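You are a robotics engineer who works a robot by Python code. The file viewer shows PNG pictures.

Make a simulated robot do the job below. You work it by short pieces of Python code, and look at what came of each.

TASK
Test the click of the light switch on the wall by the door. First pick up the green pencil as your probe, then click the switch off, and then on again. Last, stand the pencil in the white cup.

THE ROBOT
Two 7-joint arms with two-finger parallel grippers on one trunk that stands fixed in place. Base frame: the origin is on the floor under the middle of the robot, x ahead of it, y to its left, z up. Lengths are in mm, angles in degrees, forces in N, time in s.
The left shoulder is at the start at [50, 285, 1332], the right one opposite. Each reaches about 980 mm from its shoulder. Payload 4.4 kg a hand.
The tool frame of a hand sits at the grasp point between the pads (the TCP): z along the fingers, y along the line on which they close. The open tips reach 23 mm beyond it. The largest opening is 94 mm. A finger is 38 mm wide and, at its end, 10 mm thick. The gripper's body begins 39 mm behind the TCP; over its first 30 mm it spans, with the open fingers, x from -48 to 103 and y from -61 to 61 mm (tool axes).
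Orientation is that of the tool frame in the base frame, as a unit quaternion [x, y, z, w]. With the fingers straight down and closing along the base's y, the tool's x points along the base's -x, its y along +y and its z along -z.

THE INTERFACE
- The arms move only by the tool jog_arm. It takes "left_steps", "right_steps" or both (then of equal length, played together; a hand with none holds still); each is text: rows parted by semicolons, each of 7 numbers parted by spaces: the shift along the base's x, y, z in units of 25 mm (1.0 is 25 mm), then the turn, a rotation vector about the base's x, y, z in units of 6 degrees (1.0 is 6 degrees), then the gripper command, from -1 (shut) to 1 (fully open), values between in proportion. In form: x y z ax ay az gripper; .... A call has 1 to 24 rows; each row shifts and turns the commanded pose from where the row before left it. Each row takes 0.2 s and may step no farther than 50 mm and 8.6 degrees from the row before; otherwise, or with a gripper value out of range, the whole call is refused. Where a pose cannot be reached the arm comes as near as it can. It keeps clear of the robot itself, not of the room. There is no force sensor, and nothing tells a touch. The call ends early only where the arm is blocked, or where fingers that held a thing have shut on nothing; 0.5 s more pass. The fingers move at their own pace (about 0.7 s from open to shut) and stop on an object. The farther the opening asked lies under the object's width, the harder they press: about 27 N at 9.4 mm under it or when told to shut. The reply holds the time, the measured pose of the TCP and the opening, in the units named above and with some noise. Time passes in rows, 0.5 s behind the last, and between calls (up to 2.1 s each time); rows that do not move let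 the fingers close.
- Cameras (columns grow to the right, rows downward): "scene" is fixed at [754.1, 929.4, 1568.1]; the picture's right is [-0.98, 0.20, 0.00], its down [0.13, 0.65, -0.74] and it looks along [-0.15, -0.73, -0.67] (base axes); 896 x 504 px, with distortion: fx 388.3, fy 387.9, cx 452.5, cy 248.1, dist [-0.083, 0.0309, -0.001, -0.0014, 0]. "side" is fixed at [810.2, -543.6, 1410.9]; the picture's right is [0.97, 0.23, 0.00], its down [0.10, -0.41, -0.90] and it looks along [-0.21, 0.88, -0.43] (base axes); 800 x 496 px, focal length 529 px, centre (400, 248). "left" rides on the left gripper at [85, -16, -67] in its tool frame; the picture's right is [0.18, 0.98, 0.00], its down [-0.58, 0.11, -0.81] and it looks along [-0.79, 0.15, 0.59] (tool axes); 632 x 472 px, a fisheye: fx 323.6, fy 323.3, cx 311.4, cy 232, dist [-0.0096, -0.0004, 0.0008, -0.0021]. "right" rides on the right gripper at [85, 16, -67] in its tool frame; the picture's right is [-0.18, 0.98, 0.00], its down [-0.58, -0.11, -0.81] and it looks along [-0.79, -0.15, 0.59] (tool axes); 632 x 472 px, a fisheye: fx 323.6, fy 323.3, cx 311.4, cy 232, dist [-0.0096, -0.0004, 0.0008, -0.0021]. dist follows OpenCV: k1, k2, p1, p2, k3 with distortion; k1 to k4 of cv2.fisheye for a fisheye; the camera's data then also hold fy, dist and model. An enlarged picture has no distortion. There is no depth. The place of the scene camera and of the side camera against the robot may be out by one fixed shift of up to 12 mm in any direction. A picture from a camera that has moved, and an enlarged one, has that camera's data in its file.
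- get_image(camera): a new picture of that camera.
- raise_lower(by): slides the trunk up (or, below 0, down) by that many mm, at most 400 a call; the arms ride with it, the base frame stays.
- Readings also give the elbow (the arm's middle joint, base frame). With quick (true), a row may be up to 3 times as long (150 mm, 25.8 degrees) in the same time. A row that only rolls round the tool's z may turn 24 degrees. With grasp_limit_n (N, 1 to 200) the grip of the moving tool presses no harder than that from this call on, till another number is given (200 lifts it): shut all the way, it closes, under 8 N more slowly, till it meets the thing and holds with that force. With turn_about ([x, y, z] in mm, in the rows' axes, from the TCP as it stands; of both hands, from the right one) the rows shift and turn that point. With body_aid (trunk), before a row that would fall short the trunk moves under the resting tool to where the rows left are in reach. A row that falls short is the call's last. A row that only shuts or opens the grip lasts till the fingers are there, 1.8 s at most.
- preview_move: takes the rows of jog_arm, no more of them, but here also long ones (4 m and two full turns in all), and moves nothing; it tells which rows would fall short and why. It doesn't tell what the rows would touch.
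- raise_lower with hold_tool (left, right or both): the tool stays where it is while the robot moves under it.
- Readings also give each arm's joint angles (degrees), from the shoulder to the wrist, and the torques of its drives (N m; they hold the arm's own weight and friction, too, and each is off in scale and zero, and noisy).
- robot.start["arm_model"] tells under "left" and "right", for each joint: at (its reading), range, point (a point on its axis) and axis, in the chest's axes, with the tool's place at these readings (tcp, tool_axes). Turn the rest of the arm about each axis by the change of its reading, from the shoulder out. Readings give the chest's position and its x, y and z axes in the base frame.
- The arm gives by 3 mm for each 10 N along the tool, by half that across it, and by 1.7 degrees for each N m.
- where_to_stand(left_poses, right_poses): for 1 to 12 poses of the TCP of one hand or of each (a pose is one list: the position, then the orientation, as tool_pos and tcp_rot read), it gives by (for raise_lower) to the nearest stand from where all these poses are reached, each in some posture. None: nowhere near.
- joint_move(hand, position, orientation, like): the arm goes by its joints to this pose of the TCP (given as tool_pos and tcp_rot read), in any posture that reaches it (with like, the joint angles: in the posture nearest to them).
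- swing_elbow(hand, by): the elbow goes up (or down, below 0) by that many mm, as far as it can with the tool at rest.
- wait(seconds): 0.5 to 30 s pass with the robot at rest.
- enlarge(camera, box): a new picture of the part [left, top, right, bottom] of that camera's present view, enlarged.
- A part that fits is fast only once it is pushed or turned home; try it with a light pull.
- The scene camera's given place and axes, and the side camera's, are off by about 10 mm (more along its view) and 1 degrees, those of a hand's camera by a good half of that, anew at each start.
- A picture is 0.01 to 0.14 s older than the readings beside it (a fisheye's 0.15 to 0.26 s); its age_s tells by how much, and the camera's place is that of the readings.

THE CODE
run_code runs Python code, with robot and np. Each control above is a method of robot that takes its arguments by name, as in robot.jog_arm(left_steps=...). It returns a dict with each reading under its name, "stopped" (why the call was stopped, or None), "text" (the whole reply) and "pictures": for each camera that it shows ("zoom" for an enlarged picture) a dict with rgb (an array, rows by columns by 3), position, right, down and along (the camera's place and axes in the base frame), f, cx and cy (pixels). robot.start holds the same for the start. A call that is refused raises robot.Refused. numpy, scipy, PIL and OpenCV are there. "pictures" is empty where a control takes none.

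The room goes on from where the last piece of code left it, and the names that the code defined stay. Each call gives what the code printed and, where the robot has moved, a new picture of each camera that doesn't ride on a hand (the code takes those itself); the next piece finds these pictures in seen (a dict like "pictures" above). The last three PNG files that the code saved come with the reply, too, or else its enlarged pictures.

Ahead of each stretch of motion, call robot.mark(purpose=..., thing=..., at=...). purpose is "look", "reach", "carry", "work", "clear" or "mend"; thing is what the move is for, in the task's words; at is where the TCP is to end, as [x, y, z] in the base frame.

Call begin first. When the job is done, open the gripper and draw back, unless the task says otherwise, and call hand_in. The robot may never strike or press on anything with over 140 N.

Request:
begin()

```text
The code runs in /workdir/runs/start0.
clock: 0.0
left_tool_pos: [397.1, 423.6, 1305.5]
left_tcp_rot: [-0.001, 1.0, 0.0, 0.0]
left_opening: 93.9
left_joint angles: [-7.1, 110.1, 20.0, 127.6, 113.2, -87.3, 41.9]
left_joint torques: [9.09, 18.78, 10.71, -3.97, -0.03, -0.1, 0.27]
left_elbow: [85.2, 676.7, 1478.3]
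right_tool_pos: [431.9, -17.1, 1275.8]
right_tcp_rot: [0.0, 1.0, 0.0, 0.0]
right_opening: 94.2
right_joint angles: [101.3, 20.9, -85.8, 114.3, -77.0, 93.1, -85.9]
right_joint torques: [36.5, 1.82, 11.11, -2.41, 0.2, 0.15, 0.26]
right_elbow: [441.2, -415.3, 1412.7]
trunk travel left (down, up): [-411.0, 152.0]
chest position: [0.5, 0.2, 1332.6]
chest axes: [[1.0, 0.0, 0.0], [0.0, 1.0, 0.0], [0.0, 0.0, 1.0]]
at 0 s; pictures: scene, side
```

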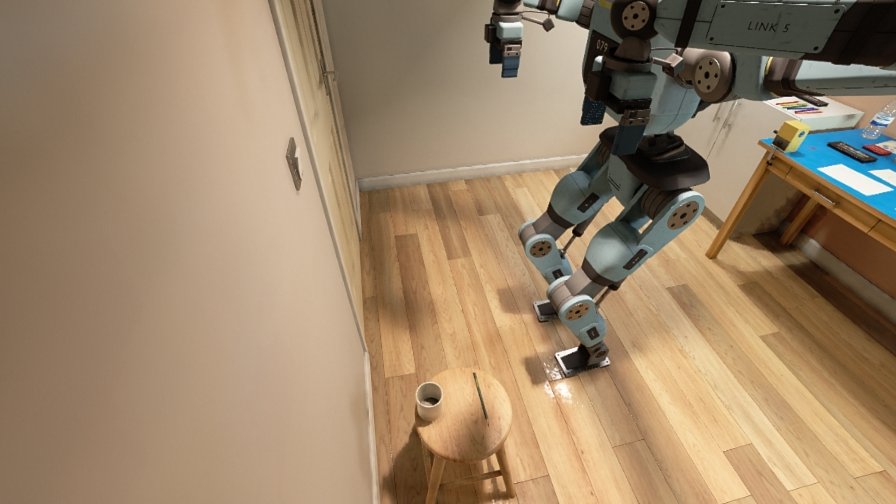

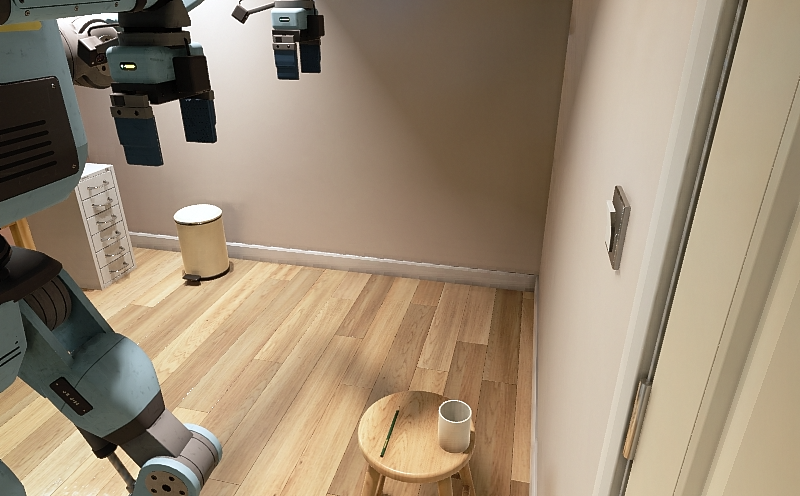

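```python
import json
from PIL import Image
print({k:(v if k!='pictures' else list(v)) for k,v in robot.start.items()})
for c,p in robot.start['pictures'].items():
    print(c,{k:v for k,v in p.items() if k!='rgb'})
Z={}
def zoom(name,cam,box):
    r=robot.enlarge(camera=cam,box=box); p=r['pictures']['zoom']; Z[name]=p
    Image.fromarray(p['rgb']).save(name+'.png'); print(name,p['rgb'].shape,{k:v for k,v in p.items() if k!='rgb'})
    return p
zoom('sc_stool','scene',[400,355,530,470])
zoom('sd_stool','side',[345,380,490,490])
zoom('sd_sw','side',[570,175,660,280]);
```

```text
{'stopped': None, 'text': 'clock: 0.0\nleft_tool_pos: [397.1, 423.6, 1305.5]\nleft_tcp_rot: [-0.001, 1.0, 0.0, 0.0]\nleft_opening: 93.9\nleft_joint angles: [-7.1, 110.1, 20.0, 127.6, 113.2, -87.3, 41.9]\nleft_joint torques: [9.09, 18.78, 10.71, -3.97, -0.03, -0.1, 0.27]\nleft_elbow: [85.2, 676.7, 1478.3]\nright_tool_pos: [431.9, -17.1, 1275.8]\nright_tcp_rot: [0.0, 1.0, 0.0, 0.0]\nright_opening: 94.2\nright_joint angles: [101.3, 20.9, -85.8, 114.3, -77.0, 93.1, -85.9]\nright_joint torques: [36.5, 1.82, 11.11, -2.41, 0.2, 0.15, 0.26]\nright_elbow: [441.2, -415.3, 1412.7]\ntrunk travel left (down, up): [-411.0, 152.0]\nchest position: [0.5, 0.2, 1332.6]\nchest axes: [[1.0, 0.0, 0.0], [0.0, 1.0, 0.0], [0.0, 0.0, 1.0]]', 'clock': 0.0, 'left_tool_pos': [397.1, 423.6, 1305.5], 'left_tcp_rot': [-0.001, 1.0, 0.0, 0.0], 'left_opening': 93.9, 'left_joint angles': [-7.1, 110.1, 20.0, 127.6, 113.2, -87.3, 41.9], 'left_joint torques': [9.09, 18.78, 10.71, -3.97, -0.03, -0.1, 0.27], 'left_elbow': [85.2, 676.7, 1478.3], 'right_tool_pos': [431.9, -17.1, 1275.8], 'right_tcp_rot': [0.0, 1.0, 0.0, 0.0], 'right_opening': 94.2, 'right_joint angles': [101.3, 20.9, -85.8, 114.3, -77.0, 93.1, -85.9], 'right_joint torques':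 [36.5, 1.82, 11.11, -2.41, 0.2, 0.15, 0.26], 'right_elbow': [441.2, -415.3, 1412.7], 'trunk travel left (down, up)': [-411.0, 152.0], 'chest position': [0.5, 0.2, 1332.6], 'chest axes': [[1.0, 0.0, 0.0], [0.0, 1.0, 0.0], [0.0, 0.0, 1.0]], 'pictures': ['scene', 'right', 'left', 'side'], 'arm_model': {'left': {'at': [-7.07, 110.1, 20.02, 127.63, 113.23, -87.29, 41.93], 'range': [[-66.0, 170.0], [-23.0, 147.0], [-147.0, 147.0], [2.0, 144.0], [-164.0, 164.0], [-115.0, 115.0], [-172.0, 172.0]], 'point': [[50.0, 209.4, 0.0], [50.0, 285.0, 0.0], [55.3, 403.3, 43.0], [87.2, 677.1, 147.3], [195.0, 605.2, 149.2], [397.3, 423.9, 136.4], [397.3, 423.9, 81.4]], 'axis': [[0.0, -1.0, 0.0], [0.9924, 0.0, -0.123], [-0.0423, -0.9391, -0.3411], [0.2312, 0.323, -0.9177], [-0.744, 0.6666, 0.0471], [-0.6673, -0.7448, -0.0004], [-0.0004, -0.0002, 1.0]], 'slides': [False, False, False, False, False, False, False], 'tcp': [397.4, 423.9, -25.6], 'tool_axes': [[-1.0, -0.0013, -0.0004], [-0.0013, 1.0, 0.0002], [0.0004, 0.0002, -1.0]]}, 'right': {'at': [101.26, 20.92, -85.84, 114.31, -77.03, 93.05, -85.87], 'range': [[-66.0, 170.0], [-23.0, 147.0], [-147.0, 147.0], [2.0, 144.0], [-164.0, 164.0], [-115.0, 115.0], [-172.0, 172.0]], 'point': [[50.0, -209.4, 0.0], [50.0, -285.0, 0.0], [165.4, -330.0, 23.0], [441.5, -416.3, 79.4], [451.7, -287.7, 90.7], [432.3, -16.8, 105.2], [432.3, -16.8, 50.2]], 'axis': [[0.0, -1.0, 0.0], [0.1952, 0.0, -0.9808], [0.9161, -0.3571, 0.1824], [-0.2201, -0.0678, 0.9731], [-0.0716, 0.996, 0.0532], [-0.9974, -0.0717, -0.0001], [0.0001, 0.0, -1.0]], 'slides': [False, False, False, False, False, False, False], 'tcp': [432.3, -16.8, -56.8], 'tool_axes': [[-1.0, 0.0002, -0.0001], [0.0002, 1.0, 0.0], [0.0001, 0.0, -1.0]]}}}
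scene {'position': array([ 754.1,  929.4, 1568.1]), 'right': array([-0.9796,  0.2007,  0.    ]), 'down': array([ 0.134 ,  0.6541, -0.7445]), 'along': array([-0.1494, -0.7293, -0.6677]), 'f': 388.3, 'cx': 452.5, 'cy': 248.1, 'fy': 387.9, 'dist': array([-0.083 ,  0.0309, -0.001 , -0.0014,  0.    ]), 'model': 'radial', 'age_s': 0.103}
right {'position': array([ 3.4760e+02, -1.0000e-01,  1.3406e+03]), 'right': array([1.857e-01, 9.826e-01, 1.000e-04]), 'down': array([ 0.5814, -0.11  ,  0.8061]), 'along': array([ 0.7921, -0.1497, -0.5918]), 'f': 323.6, 'cx': 311.4, 'cy': 232.0, 'fy': 323.3, 'dist': array([-0.0096, -0.0004,  0.0008, -0.0021]), 'model': 'fisheye', 'age_s': 0.231}
left {'position': array([ 312.6,  408.3, 1372.1]), 'right': array([-1.862e-01,  9.825e-01, -1.000e-04]), 'down': array([0.5799, 0.11  , 0.8073]), 'along': array([ 0.7932,  0.1502, -0.5902]), 'f': 323.6, 'cx': 311.4, 'cy': 232.0, 'fy': 323.3, 'dist': array([-0.0096, -0.0004,  0.0008, -0.0021]), 'model': 'fisheye', 'age_s': 0.202}
side {'position': array([ 810.2, -543.6, 1410.9]), 'right': array([0.9726, 0.2324, 0.    ]), 'down': array([ 0.099 , -0.4144, -0.9047]), 'along': array([-0.2103,  0.8799, -0.426 ]), 'f': 528.9, 'cx': 400.0, 'cy': 248.0, 'age_s': 0.085}
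sc_stool (506, 896, 3) {'position': array([ 754.1,  929.4, 1568.1]), 'right': array([-0.9796,  0.2007,  0.    ]), 'down': array([ 0.134 ,  0.6541, -0.7445]), 'along': array([-0.1494, -0.7293, -0.6677]), 'f': 1619.0, 'cx': 393.1, 'cy': -449.3, 'age_s': 0.103}
sd_stool (496, 800, 3) {'position': array([ 810.2, -543.6, 1410.9]), 'right': array([0.9726, 0.2324, 0.    ]), 'down': array([ 0.099 , -0.4144, -0.9047]), 'along': array([-0.2103,  0.8799, -0.426 ]), 'f': 2384.9, 'cx': 321.1, 'cy': -595.2, 'age_s': 0.085}
sd_sw (496, 800, 3) {'position': array([ 810.2, -543.6, 1410.9]), 'right': array([0.9726, 0.2324, 0.    ]), 'down': array([ 0.099 , -0.4144, -0.9047]), 'along': array([-0.2103,  0.8799, -0.426 ]), 'f': 2498.5, 'cx': -615.6, 'cy': 344.8, 'age_s': 0.085}
at 0 s; pictures: sc_stool.png, sd_stool.png, sd_sw.png
```

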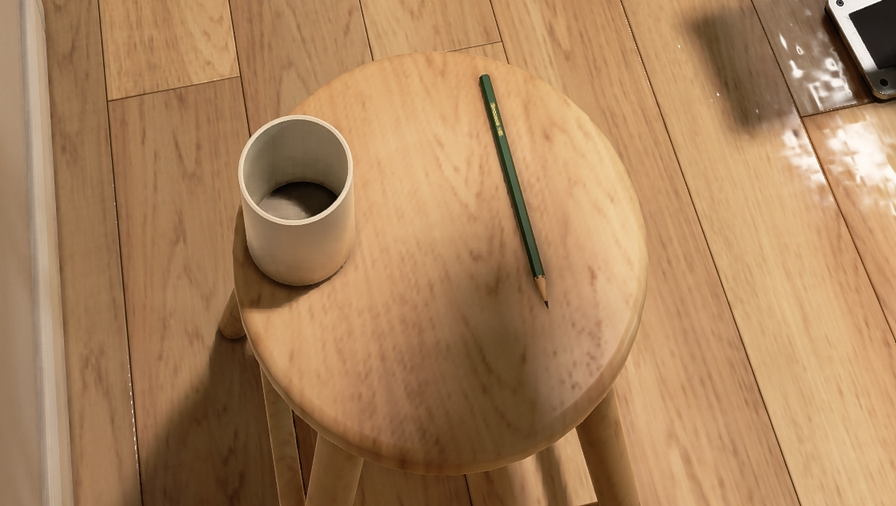

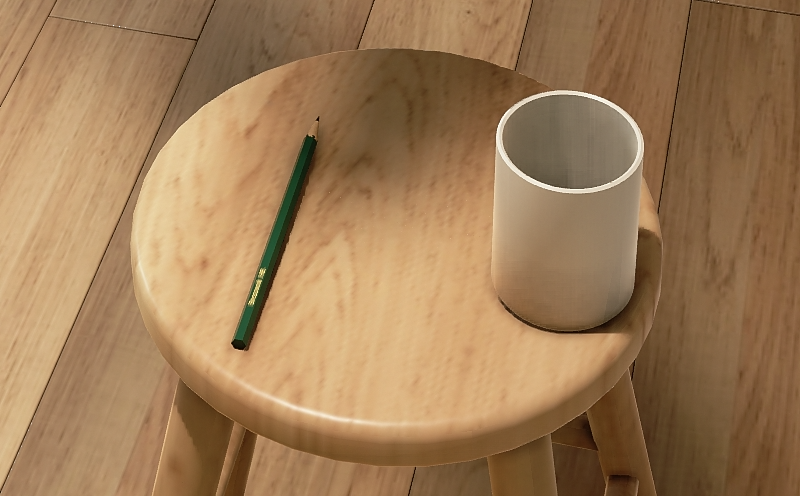

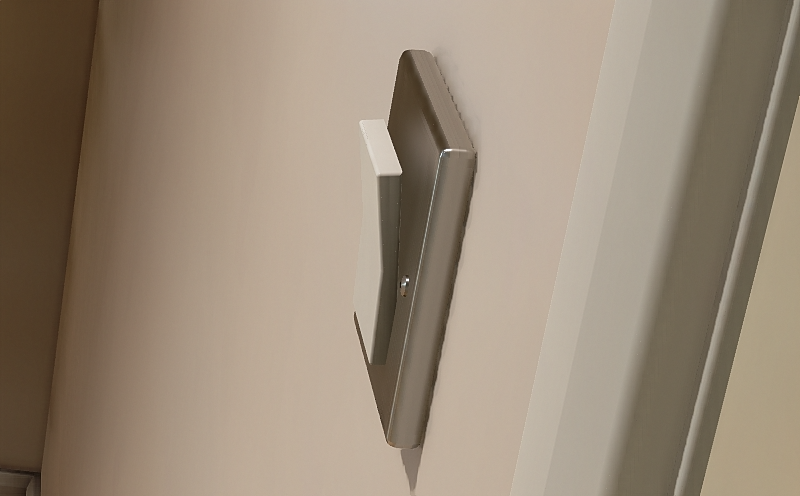

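```python
zoom('sc_sw','scene',[265,125,325,200])
for c in ['left','right']:
    p=robot.get_image(camera=c)['pictures'][c]; Z[c+'0']=p
    Image.fromarray(p['rgb']).save(c+'0.png')
```

```text
sc_sw (506, 896, 3) {'position': array([ 754.1,  929.4, 1568.1]), 'right': array([-0.9796,  0.2007,  0.    ]), 'down': array([ 0.134 ,  0.6541, -0.7445]), 'along': array([-0.1494, -0.7293, -0.6677]), 'f': 2531.7, 'cx': 1491.9, 'cy': 821.7, 'age_s': 0.103}
at 0 s; pictures: sc_sw.png, left0.png, right0.png
```

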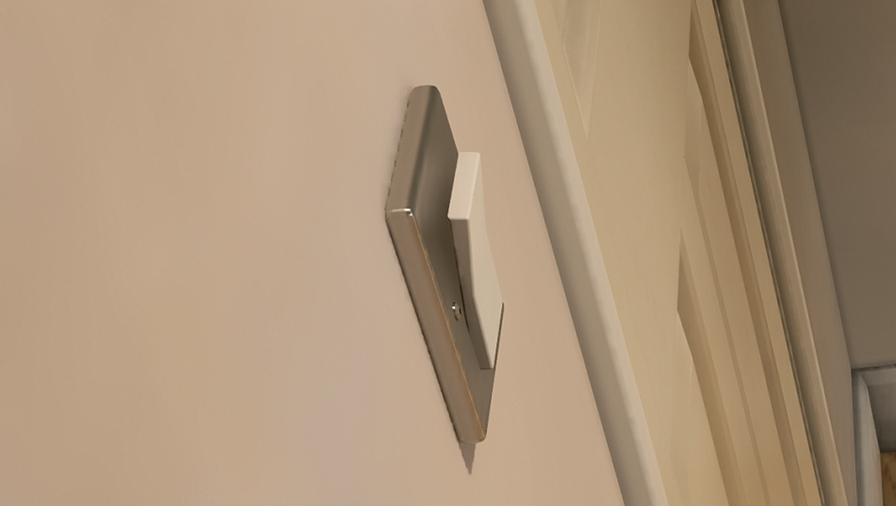

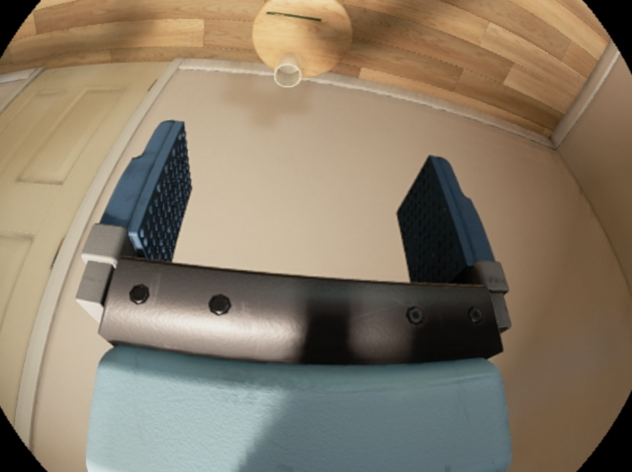

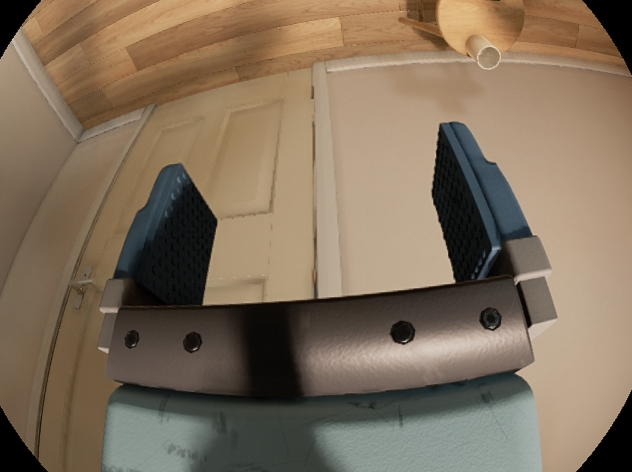

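```python
import cv2
from scipy.spatial.transform import Rotation as Rot
np.set_printoptions(precision=2,suppress=True)
def ray(p,uv):
    u,v=uv
    fy=p.get('fy',p['f'])
    if 'dist' in p:
        K=np.array([[p['f'],0,p['cx']],[0,fy,p['cy']],[0,0,1.]])
        pt=np.array([[[u,v]]],float)
        if p['model']=='fisheye': x,y=cv2.fisheye.undistortPoints(pt,K,np.array(p['dist']))[0,0]
        else: x,y=cv2.undistortPoints(pt,K,np.array(p['dist']))[0,0]
    else: x,y=(u-p['cx'])/p['f'],(v-p['cy'])/fy
    d=np.array(p['along'])+x*np.array(p['right'])+y*np.array(p['down'])
    return np.array(p['position'],float),d/np.linalg.norm(d)
def proj(p,X):
    d=np.array(X,float)-p['position']; c=np.array([d@p['right'],d@p['down'],d@p['along']])
    fy=p.get('fy',p['f'])
    if 'dist' in p:
        K=np.array([[p['f'],0,p['cx']],[0,fy,p['cy']],[0,0,1.]])
        if p['model']=='fisheye': return cv2.fisheye.projectPoints(c.reshape(1,1,3),np.zeros(3),np.zeros(3),K,np.array(p['dist']))[0][0,0]
        return cv2.projectPoints(c.reshape(1,1,3),np.zeros(3),np.zeros(3),K,np.array(p['dist']))[0][0,0]
    return np.array([p['cx']+p['f']*c[0]/c[2],p['cy']+fy*c[1]/c[2]])
def tri(*obs):
    A=np.zeros((3,3));b=np.zeros(3);rs=[ray(Z[n] if isinstance(n,str) else n,uv) for n,uv in obs]
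    for o,d in rs:
        M=np.eye(3)-np.outer(d,d);A+=M;b+=M@o
    X=np.linalg.solve(A,b)
    return X,[round(float(np.linalg.norm(np.cross(X-o,d))),1) for o,d in rs]
def hit(n,uv,ax,val):
    o,d=ray(Z[n] if isinstance(n,str) else n,uv); return o+d*(val-o[ax])/d[ax]
print('blunt',tri(('sc_stool',(484,77)),('sd_stool',(239,344))))
print('tip',tri(('sc_stool',(548,307)),('sd_stool',(318,117))))
print('cup',tri(('sc_stool',(296,170)),('sd_stool',(569,141))))
print('rock top +y',tri(('sc_sw',(468,219)),('sd_sw',(360,121))))
print('rock top -y',tri(('sc_sw',(480,153)),('sd_sw',(379,175))))
print('plate top +y',tri(('sc_sw',(411,211)),('sd_sw',(404,51))))
print('plate top -y',tri(('sc_sw',(436,87)),('sd_sw',(443,151))))
zoom('l_stool','left',[240,0,370,100]);
zoom('r_stool','right',[415,0,545,100]);
```

```text
blunt (array([560.31, 315.59, 462.74]), [1.6, 1.6])
tip (array([559.47, 488.5 , 460.61]), [2.2, 2.2])
cup (array([713.07, 404.3 , 549.57]), [1.1, 1.1])
rock top +y (array([ 923.97,  153.95, 1173.29]), [2.8, 2.8])
rock top -y (array([ 923.95,  109.99, 1173.97]), [2.9, 2.9])
plate top +y (array([ 935.32,  174.23, 1187.94]), [2.7, 2.7])
plate top -y (array([ 935.18,   91.1 , 1188.97]), [3.4, 3.4])
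l_stool (632, 632, 3) {'position': array([ 312.6,  408.3, 1372.1]), 'right': array([-0.19,  0.98, -0.  ]), 'down': array([0.58, 0.11, 0.81]), 'along': array([ 0.79,  0.15, -0.59]), 'f': 1259.7, 'cx': 348.2, 'cy': 1155.2, 'age_s': 0.202}
r_stool (632, 632, 3) {'position': array([ 347.6,   -0.1, 1340.6]), 'right': array([0.19, 0.98, 0.  ]), 'down': array([ 0.58, -0.11,  0.81]), 'along': array([ 0.79, -0.15, -0.59]), 'f': 762.2, 'cx': -269.5, 'cy': 935.6, 'age_s': 0.231}
at 0 s; pictures: l_stool.png, r_stool.png
```

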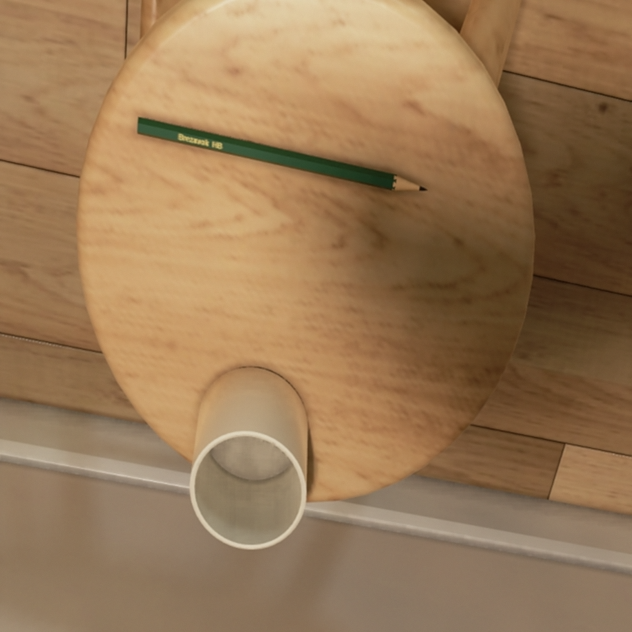

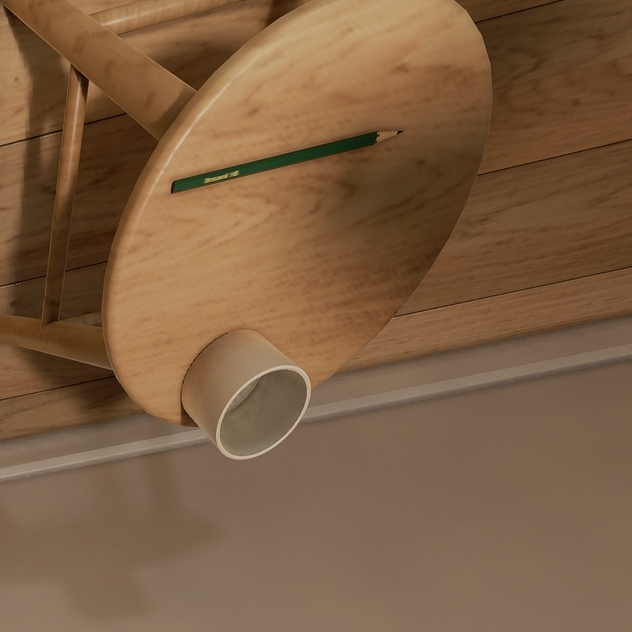

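```python
OB={'blunt':[('sc_stool',(484,77)),('sd_stool',(239,344)),('l_stool',(138,125.5)),('r_stool',(172,187))],
'tip':[('sc_stool',(548,307)),('sd_stool',(318,117)),('l_stool',(427,189)),('r_stool',(404,131))],
'cup':[('sc_stool',(296,170)),('sd_stool',(569,141)),('l_stool',(248,490)),('r_stool',(263,412))]}
for k,o in OB.items():
    print(k,tri(*o),tri(*o[2:]))
# cup size
for n,pts in [('sc_stool',[(239,168),(353,172),(298,115),(294,225)]),('sd_stool',[(495,138),(644,144),(566,91),(572,193)])]:
    P=[hit(n,u,2,549.6) for u in pts];print(np.array(P))
# stool
for n,pts in [('sc_stool',[(420,52),(648,240),(234,250)]),('sd_stool',[(390,48),(132,230),(660,235)])]:
    P=[hit(n,u,2,455) for u in pts];print(np.array(P))
print(robot.where_to_stand(left_poses=[[560,402,475,0,1,0,0]]))
print(robot.where_to_stand(left_poses=[[560,402,475,.7071,.7071,0,0]]))
print(robot.where_to_stand(left_poses=[[560,402,475,-.7071,.7071,0,0]]))
```

```text
blunt (array([560.59, 326.07, 465.28]), [8.2, 9.6, 9.2, 9.0]) (array([560.01, 333.09, 469.39]), [5.3, 5.3])
tip (array([559.7 , 497.57, 465.52]), [7.0, 10.1, 7.9, 9.1]) (array([557.93, 502.3 , 474.16]), [4.6, 4.6])
cup (array([712.2 , 413.97, 552.42]), [7.4, 8.8, 7.2, 8.8]) (array([709.06, 419.15, 558.85]), [4.5, 4.5])
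[[748.68 395.3  549.6 ]
 [675.35 413.15 549.6 ]
 [704.5  365.77 549.6 ]
 [719.07 440.7  549.6 ]]
[[676.94 397.59 549.6 ]
 [751.76 410.99 549.6 ]
 [707.37 440.97 549.6 ]
 [720.79 368.06 549.6 ]]
[[600.21 280.75 455.  ]
 [475.36 455.51 455.  ]
 [759.44 404.51 455.  ]]
[[588.34 561.9  455.  ]
 [482.75 385.2  455.  ]
 [761.65 448.08 455.  ]]
{'stopped': None, 'text': 'by: -300.0', 'by': -300.0, 'pictures': {}}
{'stopped': None, 'text': 'by: -300.0', 'by': -300.0, 'pictures': {}}
{'stopped': None, 'text': 'by: -300.0', 'by': -300.0, 'pictures': {}}
at 0 s; pictures: scene, side
```

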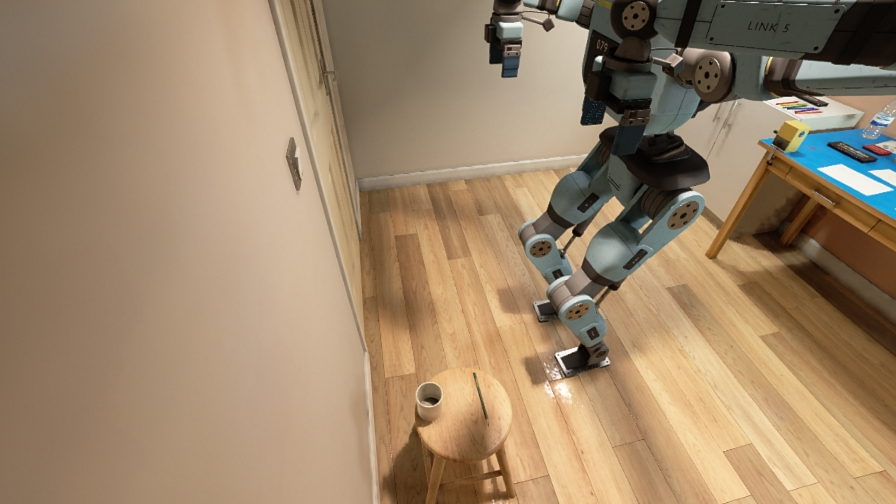

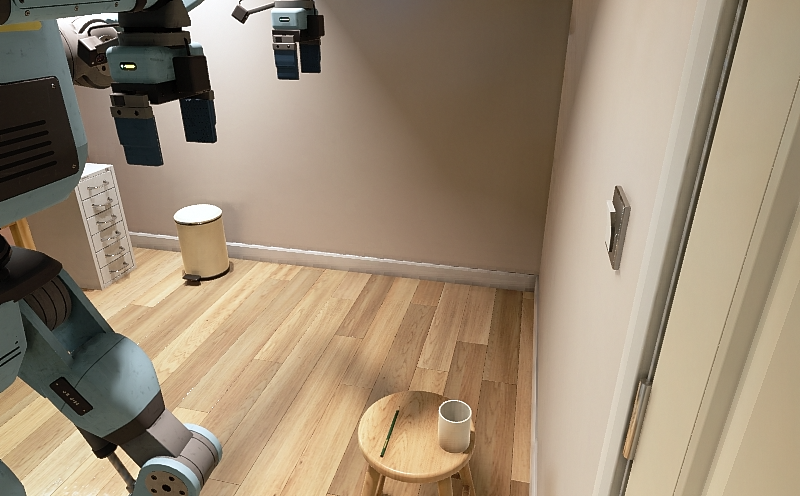

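```python
R0=Rot.from_quat([0,1,0,0])
Rg=Rot.from_euler('z',-90,degrees=True)*R0
Rc=Rot.from_euler('y',-80,degrees=True)*R0
print(Rg.as_matrix(),Rc.as_matrix())
poses=[[560,445,478,*Rg.as_quat()],[815,135,1190,*R0.as_quat()],[815,135,1140,*R0.as_quat()],[700,412,585,*Rc.as_quat()],[700,412,720,*Rc.as_quat()]]
poses=[[float(x) for x in p] for p in poses]
print(robot.where_to_stand(left_poses=poses)['text'])
for p in poses: print(robot.where_to_stand(left_poses=[p])['text'])
AM=robot.start['arm_model']['left']
def fk(q):
    T=np.eye(4);pts=[]
    for i in range(7):
        a=np.array(AM['axis'][i]);a=a/np.linalg.norm(a);p=np.array(AM['point'][i])
        pts.append(T[:3,:3]@p+T[:3,3])
        R=Rot.from_rotvec(a*np.radians(q[i]-AM['at'][i])).as_matrix()
        M=np.eye(4);M[:3,:3]=R;M[:3,3]=p-R@p;T=T@M
    return T[:3,:3]@np.array(AM['tcp'])+T[:3,3],T[:3,:3]@np.array(AM['tool_axes']).T,np.array(pts)
q=np.array(AM['at']);
for e in [2,10,20,30,40,50,60]:
    q[3]=e;_,_,P=fk(q);print(e,np.linalg.norm(P[5]-P[1]))
for by in [-300,-330,-360]:
    S=np.array([50,285,1332+by])
    print(by,[round(np.linalg.norm(np.array(p[:3])-162*Rot.from_quat(p[3:]).as_matrix()[:,2]-S)) for p in poses])
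zoom('sd_lf','side',[255,20,345,90]);zoom('sd_rf','side',[90,80,230,175]);zoom('sc_f','scene',[470,20,680,165]);
```

```text
[[-0.  1.  0.]
 [ 1.  0.  0.]
 [ 0.  0. -1.]] [[-0.17  0.    0.98]
 [ 0.    1.    0.  ]
 [-0.98  0.   -0.17]]
by: None
by: -300.0
by: 0.0
by: None
by: -300.0
by: -200.0
2 820.5904996749127
10 820.3840315762214
20 814.5107363795402
30 802.4423334667812
40 784.2708461474683
50 760.1348555704463
60 730.2184736761711
-300 [663, 843, 825, 657, 581]
-330 [646, 855, 835, 639, 567]
-360 [629, 867, 847, 621, 554]
sd_lf (496, 800, 3) {'position': array([ 810.2, -543.6, 1410.9]), 'right': array([0.97, 0.23, 0.  ]), 'down': array([ 0.1 , -0.41, -0.9 ]), 'along': array([-0.21,  0.88, -0.43]), 'f': 3747.7, 'cx': 1108.6, 'cy': 1615.5, 'age_s': 0.085}
sd_rf (496, 800, 3) {'position': array([ 810.2, -543.6, 1410.9]), 'right': array([0.97, 0.23, 0.  ]), 'down': array([ 0.1 , -0.41, -0.9 ]), 'along': array([-0.21,  0.88, -0.43]), 'f': 2761.5, 'cx': 1653.1, 'cy': 877.1, 'age_s': 0.085}
sc_f (506, 896, 3) {'position': array([ 754.1,  929.4, 1568.1]), 'right': array([-0.98,  0.2 ,  0.  ]), 'down': array([ 0.13,  0.65, -0.74]), 'along': array([-0.15, -0.73, -0.67]), 'f': 1263.0, 'cx': 30.9, 'cy': 776.9, 'age_s': 0.103}
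at 0 s; pictures: scene, side, sd_lf.png, sd_rf.png, sc_f.png
```

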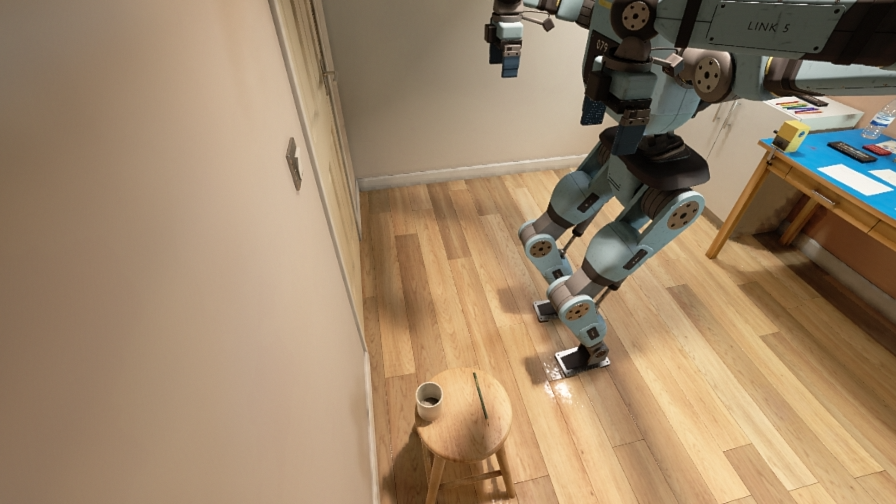

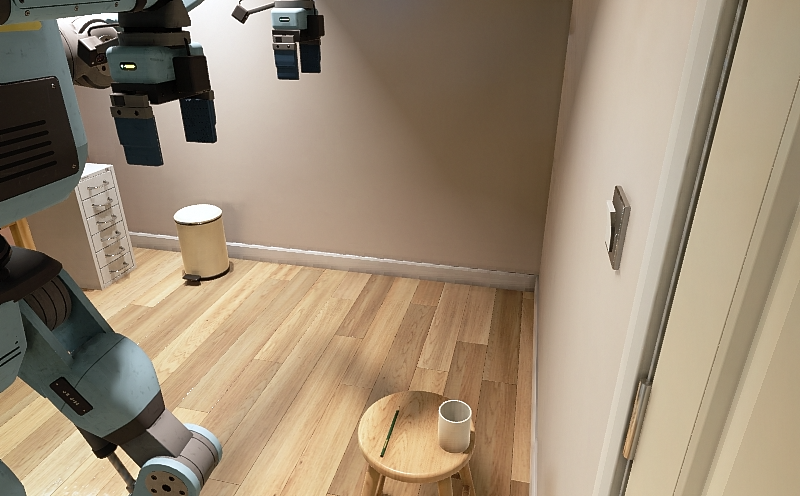

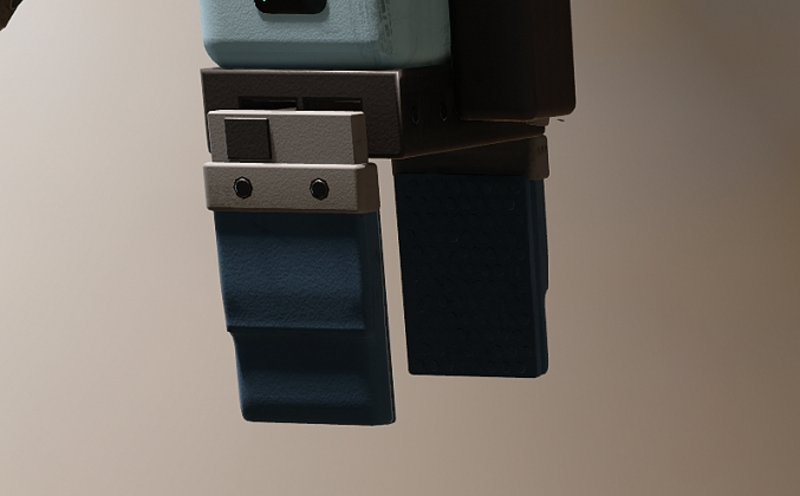

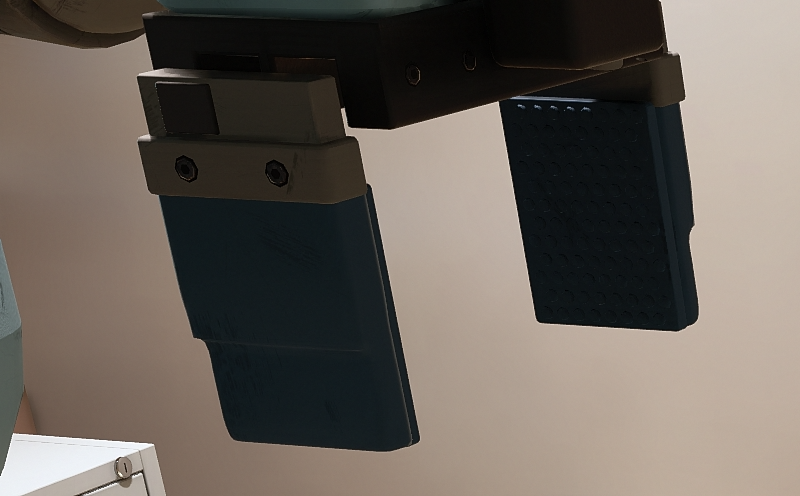

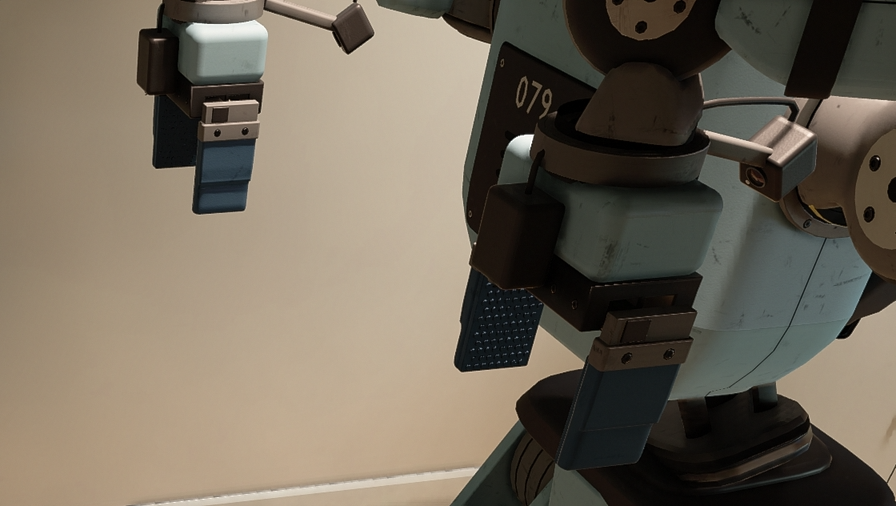

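```python
def rows_text(rows): return '; '.join(' '.join(f'{x:.4f}' for x in r) for r in rows)
def long_rows(p0,Rs,way,g=0):
    rows=[];p=np.array(p0,float);R=Rs
    for pp,RR in way:
        rows.append([*((np.array(pp)-p)/25),*(np.degrees((RR*R.inv()).as_rotvec())/6),g]);p=np.array(pp,float);R=RR
    return rows
def tcp_for(tip,R,off): return np.array(tip,float)-R.apply(off)
off=np.array([-120,0,20.])
for by in [-220,-260]:
  for al in [10,15]:
    Rs=Rot.from_euler('y',-al,degrees=True)*R0
    d=np.array([0,0,-by])
    way=[([560,445,560]+d,Rg),([560,445,478]+d,Rg),([560,445,620]+d,Rg),(tcp_for([880,135,1165],Rs,off)+d,Rs),(tcp_for([935,135,1165],Rs,off)+d,Rs),(tcp_for([935,135,1115],Rs,off)+d,Rs),([700,412,730]+d,Rc),([700,412,585]+d,Rc)]
    print(by,al,robot.preview_move(left_steps=rows_text(long_rows(robot.start['left_tool_pos'],R0,way)))['text'])
for al in [10,15,20,25]:
    Rs=Rot.from_euler('y',-al,degrees=True)*R0
    ps=[poses[0],poses[3]]+[[float(x) for x in [*tcp_for([935,135,z],Rs,off),*Rs.as_quat()]] for z in (1165,1115)]
    print(al,robot.where_to_stand(left_poses=ps)['text'])
```

```text
-220 10 left hand would fall short: row 1, 2, 3, 4, 5, 6, 7, 8 (row 1: joint 1, 2 at its end (1 is at the shoulder); short by 149.0 mm and 24.0 degrees; another posture of the arm reaches the last pose; with body_aid the robot looks for a place from which the rows are in reach)
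-220 15 left hand would fall short: row 1, 2, 3, 4, 5, 6, 7, 8 (row 1: joint 1, 2 at its end (1 is at the shoulder); short by 149.0 mm and 24.0 degrees; another posture of the arm reaches the last pose; with body_aid the robot looks for a place from which the rows are in reach)
-260 10 left hand would fall short: row 1, 2, 3, 4, 5, 6, 7, 8 (row 1: joint 1, 2 at its end (1 is at the shoulder); short by 111.0 mm and 19.0 degrees; another posture of the arm reaches the last pose; with body_aid the robot looks for a place from which the rows are in reach)
-260 15 left hand would fall short: row 1, 2, 3, 4, 5, 6, 7, 8 (row 1: joint 1, 2 at its end (1 is at the shoulder); short by 111.0 mm and 19.0 degrees; another posture of the arm reaches the last pose; with body_aid the robot looks for a place from which the rows are in reach)
10 by: -200.0
15 by: -200.0
20 by: -300.0
25 by: -300.0
at 0 s; pictures: scene, side
```

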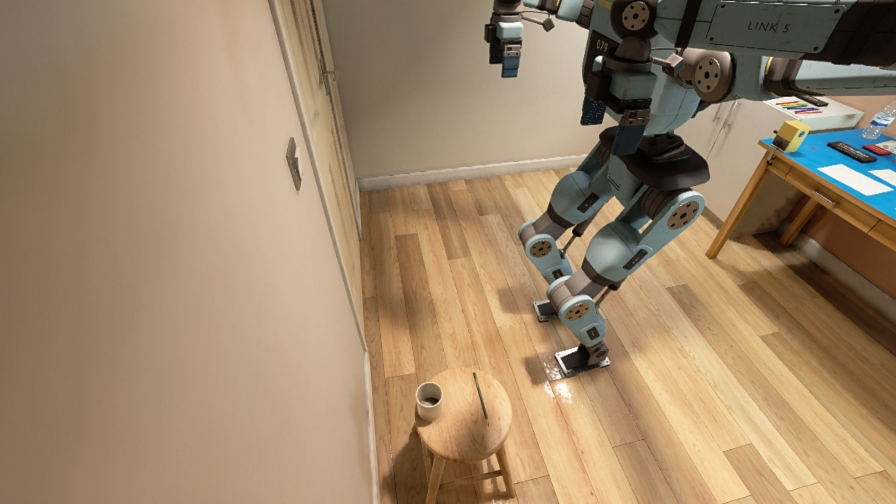

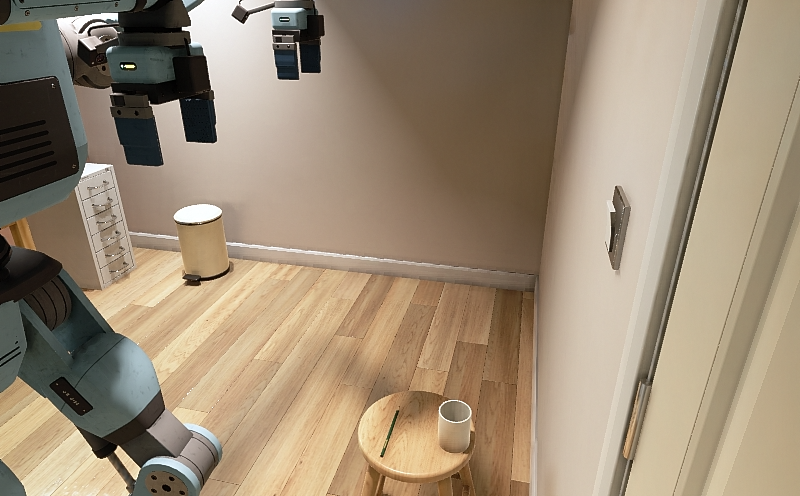

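```python
from scipy.optimize import least_squares
RNG=np.array(AM['range'])
def ik(p,R,q0,chest_z,w=0.02):
    p=np.array(p,float)-[0,0,chest_z];q0=np.array(q0,float)
    def f(q):
        t,M,_=fk(q)
        return np.r_[t-p,300*(Rot.from_matrix(M)*R.inv()).as_rotvec(),w*(q-q0)]
    s=least_squares(f,np.clip(q0,RNG[:,0]+3.1,RNG[:,1]-3.1),bounds=(RNG[:,0]+3,RNG[:,1]-3))
    return s.x,np.linalg.norm(s.fun[:6]),fk(s.x)[2][3]+[0,0,chest_z]
cz=1332-240
Rs=Rot.from_euler('y',-15,degrees=True)*R0
for seed in ([20,50,-30,70,113,-70,-20],[10,60,-10,80,113,-70,-20],AM['at']):
    q=seed
    for p,R in [([560,445,620],Rg),([560,445,478],Rg),([560,445,620],Rg),(tcp_for([880,135,1165],Rs,off),Rs),(tcp_for([935,135,1165],Rs,off),Rs),([700,412,730],Rc),([700,412,585],Rc)]:
        q,e,el=ik(p,R,q,cz);print(np.round(q),round(e,2),np.round(el))
    print()
d=np.array([0,0,240])
Rh=Rot.from_euler('z',-45,degrees=True)*R0
for mid in ([600,440,1150],[650,430,1250],[550,300,1150],[500,250,1100],[450,200,1200],[550,550,1150],[420,430,1000],[650,250,1200]):
  for Rm,nm in ((R0,0),(Rh,45),(Rg,90)):
    way=[(mid,Rm),([560,445,600]+d,Rg),([560,445,478]+d,Rg)]
    print(mid,nm,robot.preview_move(left_steps=rows_text(long_rows(robot.start['left_tool_pos'],R0,way)))['text'][:140])
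```

```text
[ 35.  53. -55.  88.  60. -77. -62.] 0.0 [210. 612. 882.]
[ 31.  43. -58.  69.  56. -64. -69.] 0.0 [224. 559. 825.]
[ 35.  53. -55.  88.  60. -77. -62.] 0.0 [211. 613. 883.]
[  89.   12.  -52.   64.   58. -112.   40.] 0.01 [ 464.  361. 1097.]
[  93.    7.  -53.   47.   56. -106.   31.] 0.0 [ 468.  321. 1127.]
[ 11.  21.  -4.  90.   9. -20.  12.] 0.01 [143. 434. 710.]
[12. 17. -7. 69.  8.  0. 11.] 0.0 [150. 406. 702.]

[ 30.  51. -46.  88.  57. -81. -64.] 0.01 [199. 601. 859.]
[ 27.  41. -50.  69.  52. -67. -71.] 0.0 [211. 549. 807.]
[ 30.  51. -47.  88.  57. -80. -64.] 0.0 [200. 602. 859.]
[  89.   12.  -52.   64.   58. -112.   40.] 0.01 [ 464.  361. 1097.]
[  93.    7.  -53.   47.   56. -106.   31.] 0.0 [ 468.  321. 1127.]
[ 11.  21.  -4.  90.   9. -20.  12.] 0.01 [143. 434. 710.]
[12. 17. -7. 69.  8.  0. 11.] 0.0 [150. 406. 702.]

[ 28.  50. -44.  88.  55. -82. -65.] 0.02 [196. 597. 850.]
[ 26.  40. -48.  69.  50. -68. -72.] 0.0 [207. 545. 801.]
[ 28.  50. -44.  88.  55. -82. -65.] 0.0 [196. 597. 851.]
[  89.   12.  -52.   64.   58. -112.   40.] 0.01 [ 464.  361. 1097.]
[  93.    7.  -53.   47.   56. -106.   31.] 0.0 [ 468.  321. 1127.]
[ 11.  21.  -4.  90.   9. -20.  12.] 0.01 [143. 434. 710.]
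[12. 17. -7. 69.  8.  0. 11.] 0.0 [150. 406. 702.]

[600, 440, 1150] 0 left hand would fall short: row 2, 3 (row 2: joint 1, 2 at its end (1 is at the shoulder); short by 107.0 mm and 31.0 degrees; another postu
[600, 440, 1150] 45 left hand would fall short: row 2, 3 (row 2: joint 1, 2 at its end (1 is at the shoulder); short by 108.0 mm and 16.0 degrees; another postu
[600, 440, 1150] 90 left hand would fall short: row 2, 3 (row 2: joint 1, 2 at its end (1 is at the shoulder); short by 106.0 mm and 0.0 degrees; another postur
[650, 430, 1250] 0 left hand would fall short: row 2, 3 (row 2: joint 1, 2 at its end (1 is at the shoulder); short by 116.0 mm and 24.0 degrees; another postu
[650, 430, 1250] 45 left hand would fall short: row 2, 3 (row 2: joint 1, 2 at its end (1 is at the shoulder); short by 117.0 mm and 13.0 degrees; another postu
[650, 430, 1250] 90 left hand would fall short: row 2, 3 (row 2: joint 1, 2 at its end (1 is at the shoulder); short by 115.0 mm and 0.0 degrees; another postur
[550, 300, 1150] 0 left hand would fall short: row 2, 3 (row 2: joint 1, 2 at its end (1 is at the shoulder); short by 123.0 mm and 33.0 degrees; another postu
[550, 300, 1150] 45 left hand would fall short: row 2, 3 (row 2: joint 1, 2 at its end (1 is at the shoulder); short by 123.0 mm and 16.0 degrees; another postu
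[550, 300, 1150] 90 left hand would fall short: row 2, 3 (row 2: joint 1, 2 at its end (1 is at the shoulder); short by 121.0 mm and 0.0 degrees; another postur
[500, 250, 1100] 0 left hand would fall short: row 2, 3 (row 2: joint 1, 2 at its end (1 is at the shoulder); short by 143.0 mm and 39.0 degrees; another postu
[500, 250, 1100] 45 left hand would fall short: row 2, 3 (row 2: joint 1, 2 at its end (1 is at the shoulder); short by 143.0 mm and 19.0 degrees; another postu
[500, 250, 1100] 90 left hand would fall short: row 2, 3 (row 2: joint 1, 2 at its end (1 is at the shoulder); short by 141.0 mm and 0.0 degrees; another postur
[450, 200, 1200] 0 left hand would fall short: row 2, 3 (row 2: joint 1, 2 at its end (1 is at the shoulder); short by 131.0 mm and 27.0 degrees; another postu
[450, 200, 1200] 45 left hand would fall short: row 2, 3 (row 2: joint 1, 2 at its end (1 is at the shoulder); short by 131.0 mm and 13.0 degrees; another postu
[450, 200, 1200] 90 left hand would fall short: row 2, 3 (row 2: joint 1, 2 at its end (1 is at the shoulder); short by 128.0 mm and 0.0 degrees; another postur
[550, 550, 1150] 0 left hand would fall short: row 2, 3 (row 2: joint 1, 2 at its end (1 is at the shoulder); short by 98.0 mm and 27.0 degrees; another postur
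[550, 550, 1150] 45 left hand would fall short: row 2, 3 (row 2: joint 1, 2 at its end (1 is at the shoulder); short by 100.0 mm and 14.0 degrees; another postu
[550, 550, 1150] 90 left hand would fall short: row 2, 3 (row 2: joint 1, 2 at its end (1 is at the shoulder); short by 97.0 mm and 0.0 degrees; another posture
[420, 430, 1000] 0 left hand would fall short: row 2, 3 (row 2: joint 1, 2 at its end (1 is at the shoulder); short by 99.0 mm and 42.0 degrees; another postur
[420, 430, 1000] 45 left hand would fall short: row 2, 3 (row 2: joint 1, 2 at its end (1 is at the shoulder); short by 100.0 mm and 21.0 degrees; another postu
[420, 430, 1000] 90 left hand would fall short: row 2, 3 (row 2: joint 1, 2 at its end (1 is at the shoulder); short by 99.0 mm and 0.0 degrees; another posture
[650, 250, 1200] 0 left hand would fall short: row 2, 3 (row 2: joint 1, 2 at its end (1 is at the shoulder); short by 168.0 mm and 36.0 degrees; another postu
[650, 250, 1200] 45 left hand would fall short: row 2, 3 (row 2: joint 1, 2 at its end (1 is at the shoulder); short by 169.0 mm and 18.0 degrees; another postu
[650, 250, 1200] 90 left hand would fall short: row 2, 3 (row 2: joint 1, 2 at its end (1 is at the shoulder); short by 164.0 mm and 0.0 degrees; another postur
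at 0 s; pictures: scene, side
```

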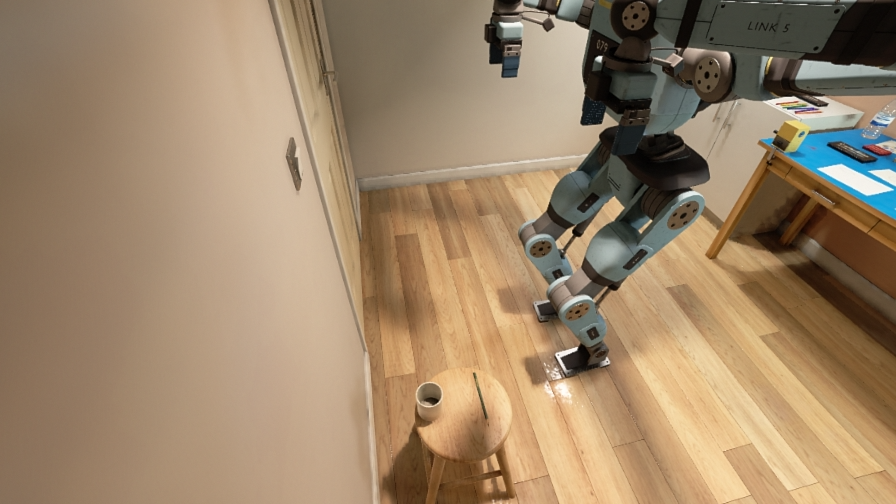

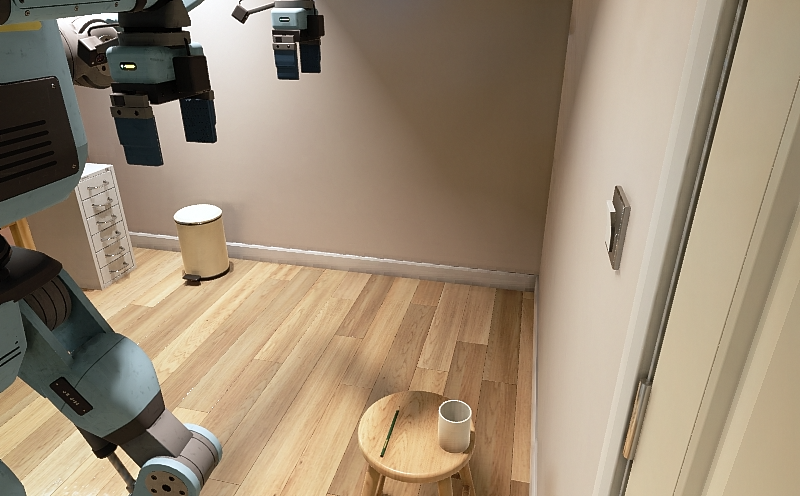

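```python
cz=1332-230
qg,e,el=ik([560,450,600],Rg,[38,54,-60,88,62,-75,-62],cz);print(qg,e,el)
for s in np.linspace(0,1,9):
    q=np.array(AM['at'])*(1-s)+qg*s;t,M,P=fk(q);print(np.round(t+[0,0,cz]),M[:,2],np.round(P[3]+[0,0,cz]))
for roll in [0,30,45,60,90]:
  for al in [0,10,15]:
    Rs=Rot.from_euler('x',-roll,degrees=True)*Rot.from_euler('y',-al,degrees=True)*R0
    out=[]
    for tip in ([880,135,1165],[935,135,1165]):
        q,e,el=ik(tcp_for(tip,Rs,off),Rs,[70,20,-60,70,60,-80,0],cz);out.append((np.round(q),round(e,1)))
    print(roll,al,Rs.apply([0,0,1]),out)
```

```text
[ 36.64  52.95 -60.26  84.32  61.43 -72.15 -62.37] 0.00045054326079102297 [217.19 609.77 893.69]
[ 397.  424. 1076.] [ 0.  0. -1.] [  87.  677. 1249.]
[ 425.  478. 1043.] [ 0.05 -0.06 -1.  ] [  72.  694. 1199.]
[448. 523. 993.] [ 0.09 -0.11 -0.99] [  67.  703. 1146.]
[467. 554. 930.] [ 0.1  -0.14 -0.99] [  72.  705. 1092.]
[485. 565. 859.] [ 0.09 -0.15 -0.98] [  86.  699. 1040.]
[503. 558. 785.] [ 0.06 -0.15 -0.99] [109. 687. 993.]
[521. 533. 714.] [ 0.03 -0.12 -0.99] [139. 667. 951.]
[540. 495. 652.] [ 0.01 -0.07 -1.  ] [176. 641. 918.]
[560. 450. 600.] [-0.  0. -1.] [217. 610. 894.]
0 0 [ 0.  0. -1.] [(array([ 103.,   11.,  -74.,   48.,   87., -112.,   38.]), np.float64(0.0)), (array([ 103.,   -4.,  -58.,   17.,   63., -112.,   19.]), np.float64(0.0))]
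0 10 [ 0.17  0.   -0.98] [(array([  93.,   13.,  -58.,   60.,   67., -112.,   40.]), np.float64(0.0)), (array([  96.,    6.,  -57.,   41.,   62., -107.,   30.]), np.float64(0.0))]
0 15 [ 0.26  0.   -0.97] [(array([  89.,   14.,  -55.,   65.,   61., -110.,   41.]), np.float64(0.0)), (array([  93.,    8.,  -57.,   48.,   59., -104.,   32.]), np.float64(0.0))]
30 0 [ 0.   -0.5  -0.87] [(array([  88.,   15.,  -44.,   55.,   85., -107.,   42.]), np.float64(0.0)), (array([  95.,    7.,  -44.,   33.,   80., -105.,   29.]), np.float64(0.0))]
30 10 [ 0.17 -0.49 -0.85] [(array([ 84.,  17., -44.,  65.,  79., -99.,  46.]), np.float64(0.0)), (array([ 89.,  11., -45.,  48.,  77., -97.,  36.]), np.float64(0.0))]
30 15 [ 0.26 -0.48 -0.84] [(array([ 82.,  18., -44.,  69.,  75., -95.,  48.]), np.float64(0.0)), (array([ 86.,  13., -45.,  54.,  74., -93.,  39.]), np.float64(0.0))]
45 0 [ 0.   -0.71 -0.71] [(array([ 83.,  17., -39.,  58.,  93., -99.,  42.]), np.float64(0.0)), (array([  90.,   10.,  -38.,   38.,   88., -100.,   31.]), np.float64(0.0))]
45 10 [ 0.17 -0.7  -0.7 ] [(array([ 79.,  19., -39.,  68.,  86., -90.,  47.]), np.float64(0.0)), (array([ 84.,  13., -39.,  51.,  84., -90.,  38.]), np.float64(0.0))]
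45 15 [ 0.26 -0.68 -0.68] [(array([ 77.,  19., -39.,  72.,  82., -87.,  49.]), np.float64(0.0)), (array([ 82.,  14., -39.,  56.,  81., -86.,  41.]), np.float64(0.0))]
60 0 [ 0.   -0.87 -0.5 ] [(array([ 78.,  18., -33.,  61., 100., -92.,  41.]), np.float64(0.0)), (array([ 84.,  12., -32.,  42.,  96., -94.,  31.]), np.float64(0.0))]
60 10 [ 0.17 -0.85 -0.49] [(array([ 74.,  19., -33.,  70.,  93., -82.,  47.]), np.float64(0.0)), (array([ 79.,  14., -33.,  54.,  91., -83.,  38.]), np.float64(0.0))]
60 15 [ 0.26 -0.84 -0.48] [(array([ 72.,  19., -33.,  74.,  88., -78.,  50.]), np.float64(0.0)), (array([ 77.,  15., -33.,  59.,  88., -78.,  41.]), np.float64(0.0))]
90 0 [ 0. -1. -0.] [(array([ 66.,  15., -20.,  65., 113., -79.,  36.]), np.float64(0.0)), (array([ 73.,  10., -19.,  47., 111., -84.,  27.]), np.float64(0.0))]
90 10 [ 0.17 -0.98 -0.  ] [(array([ 62.,  15., -21.,  73., 104., -68.,  42.]), np.float64(0.0)), (array([ 69.,  11., -20.,  58., 105., -71.,  34.]), np.float64(0.0))]
90 15 [ 0.26 -0.97 -0.  ] [(array([ 61.,  15., -21.,  76.,  99., -63.,  46.]), np.float64(0.0)), (array([ 67.,  11., -21.,  62., 101., -65.,  37.]), np.float64(0.0))]
at 0 s; pictures: none, as the robot has not moved
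```

```python
ST={}  # readings that go with each picture
for n in Z: ST[n]=robot.start
last=robot.start
def snap(name,cam,center=None,half=None,box=None,save=True):
    if box is None:
        p=robot.get_image(camera=cam)['pictures'][cam]
        if center is None:
            Z[name]=p;ST[name]=last
            if save: Image.fromarray(p['rgb']).save(name+'.png')
            return p
        u,v=proj(p,center);H,W=p['rgb'].shape[:2]
        box=[int(max(0,u-half[0])),int(max(0,v-half[1])),int(min(W,u+half[0])),int(min(H,v+half[1]))]
    r=robot.enlarge(camera=cam,box=box);p=r['pictures']['zoom'];Z[name]=p;ST[name]=last
    if save: Image.fromarray(p['rgb']).save(name+'.png')
    return p
robot.mark(purpose='reach',thing='green pencil',at=[560,448,480])
last=robot.raise_lower(by=-230);print(last['text'])
snap('l1','left',[620,410,480],(85,70))
```

```text
clock: 3.5
left_tool_pos: [398.4, 423.7, 1076.7]
left_tcp_rot: [-0.001, 1.0, 0.0, 0.0]
left_opening: 93.9
left_joint angles: [-7.0, 110.2, 20.0, 127.6, 113.3, -87.3, 41.9]
left_joint torques: [8.39, 18.5, 10.27, -3.72, -0.1, -0.03, 0.29]
left_elbow: [89.5, 676.7, 1250.6]
right_tool_pos: [432.5, -17.2, 1044.5]
right_tcp_rot: [0.0, 1.0, 0.0, 0.0]
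right_opening: 94.2
right_joint angles: [101.2, 20.9, -85.8, 114.3, -77.1, 93.1, -85.9]
right_joint torques: [36.02, 1.74, 11.17, -2.21, 0.17, 0.1, 0.29]
right_elbow: [440.6, -418.8, 1181.0]
trunk travel left (down, up): [-181.0, 382.0]
chest position: [0.3, 0.2, 1101.8]
chest axes: [[1.0, 0.0, 0.0], [0.0, 1.0, 0.0], [0.0, 0.0, 1.0]]
at 3 s; pictures: scene, side, l1.png
```

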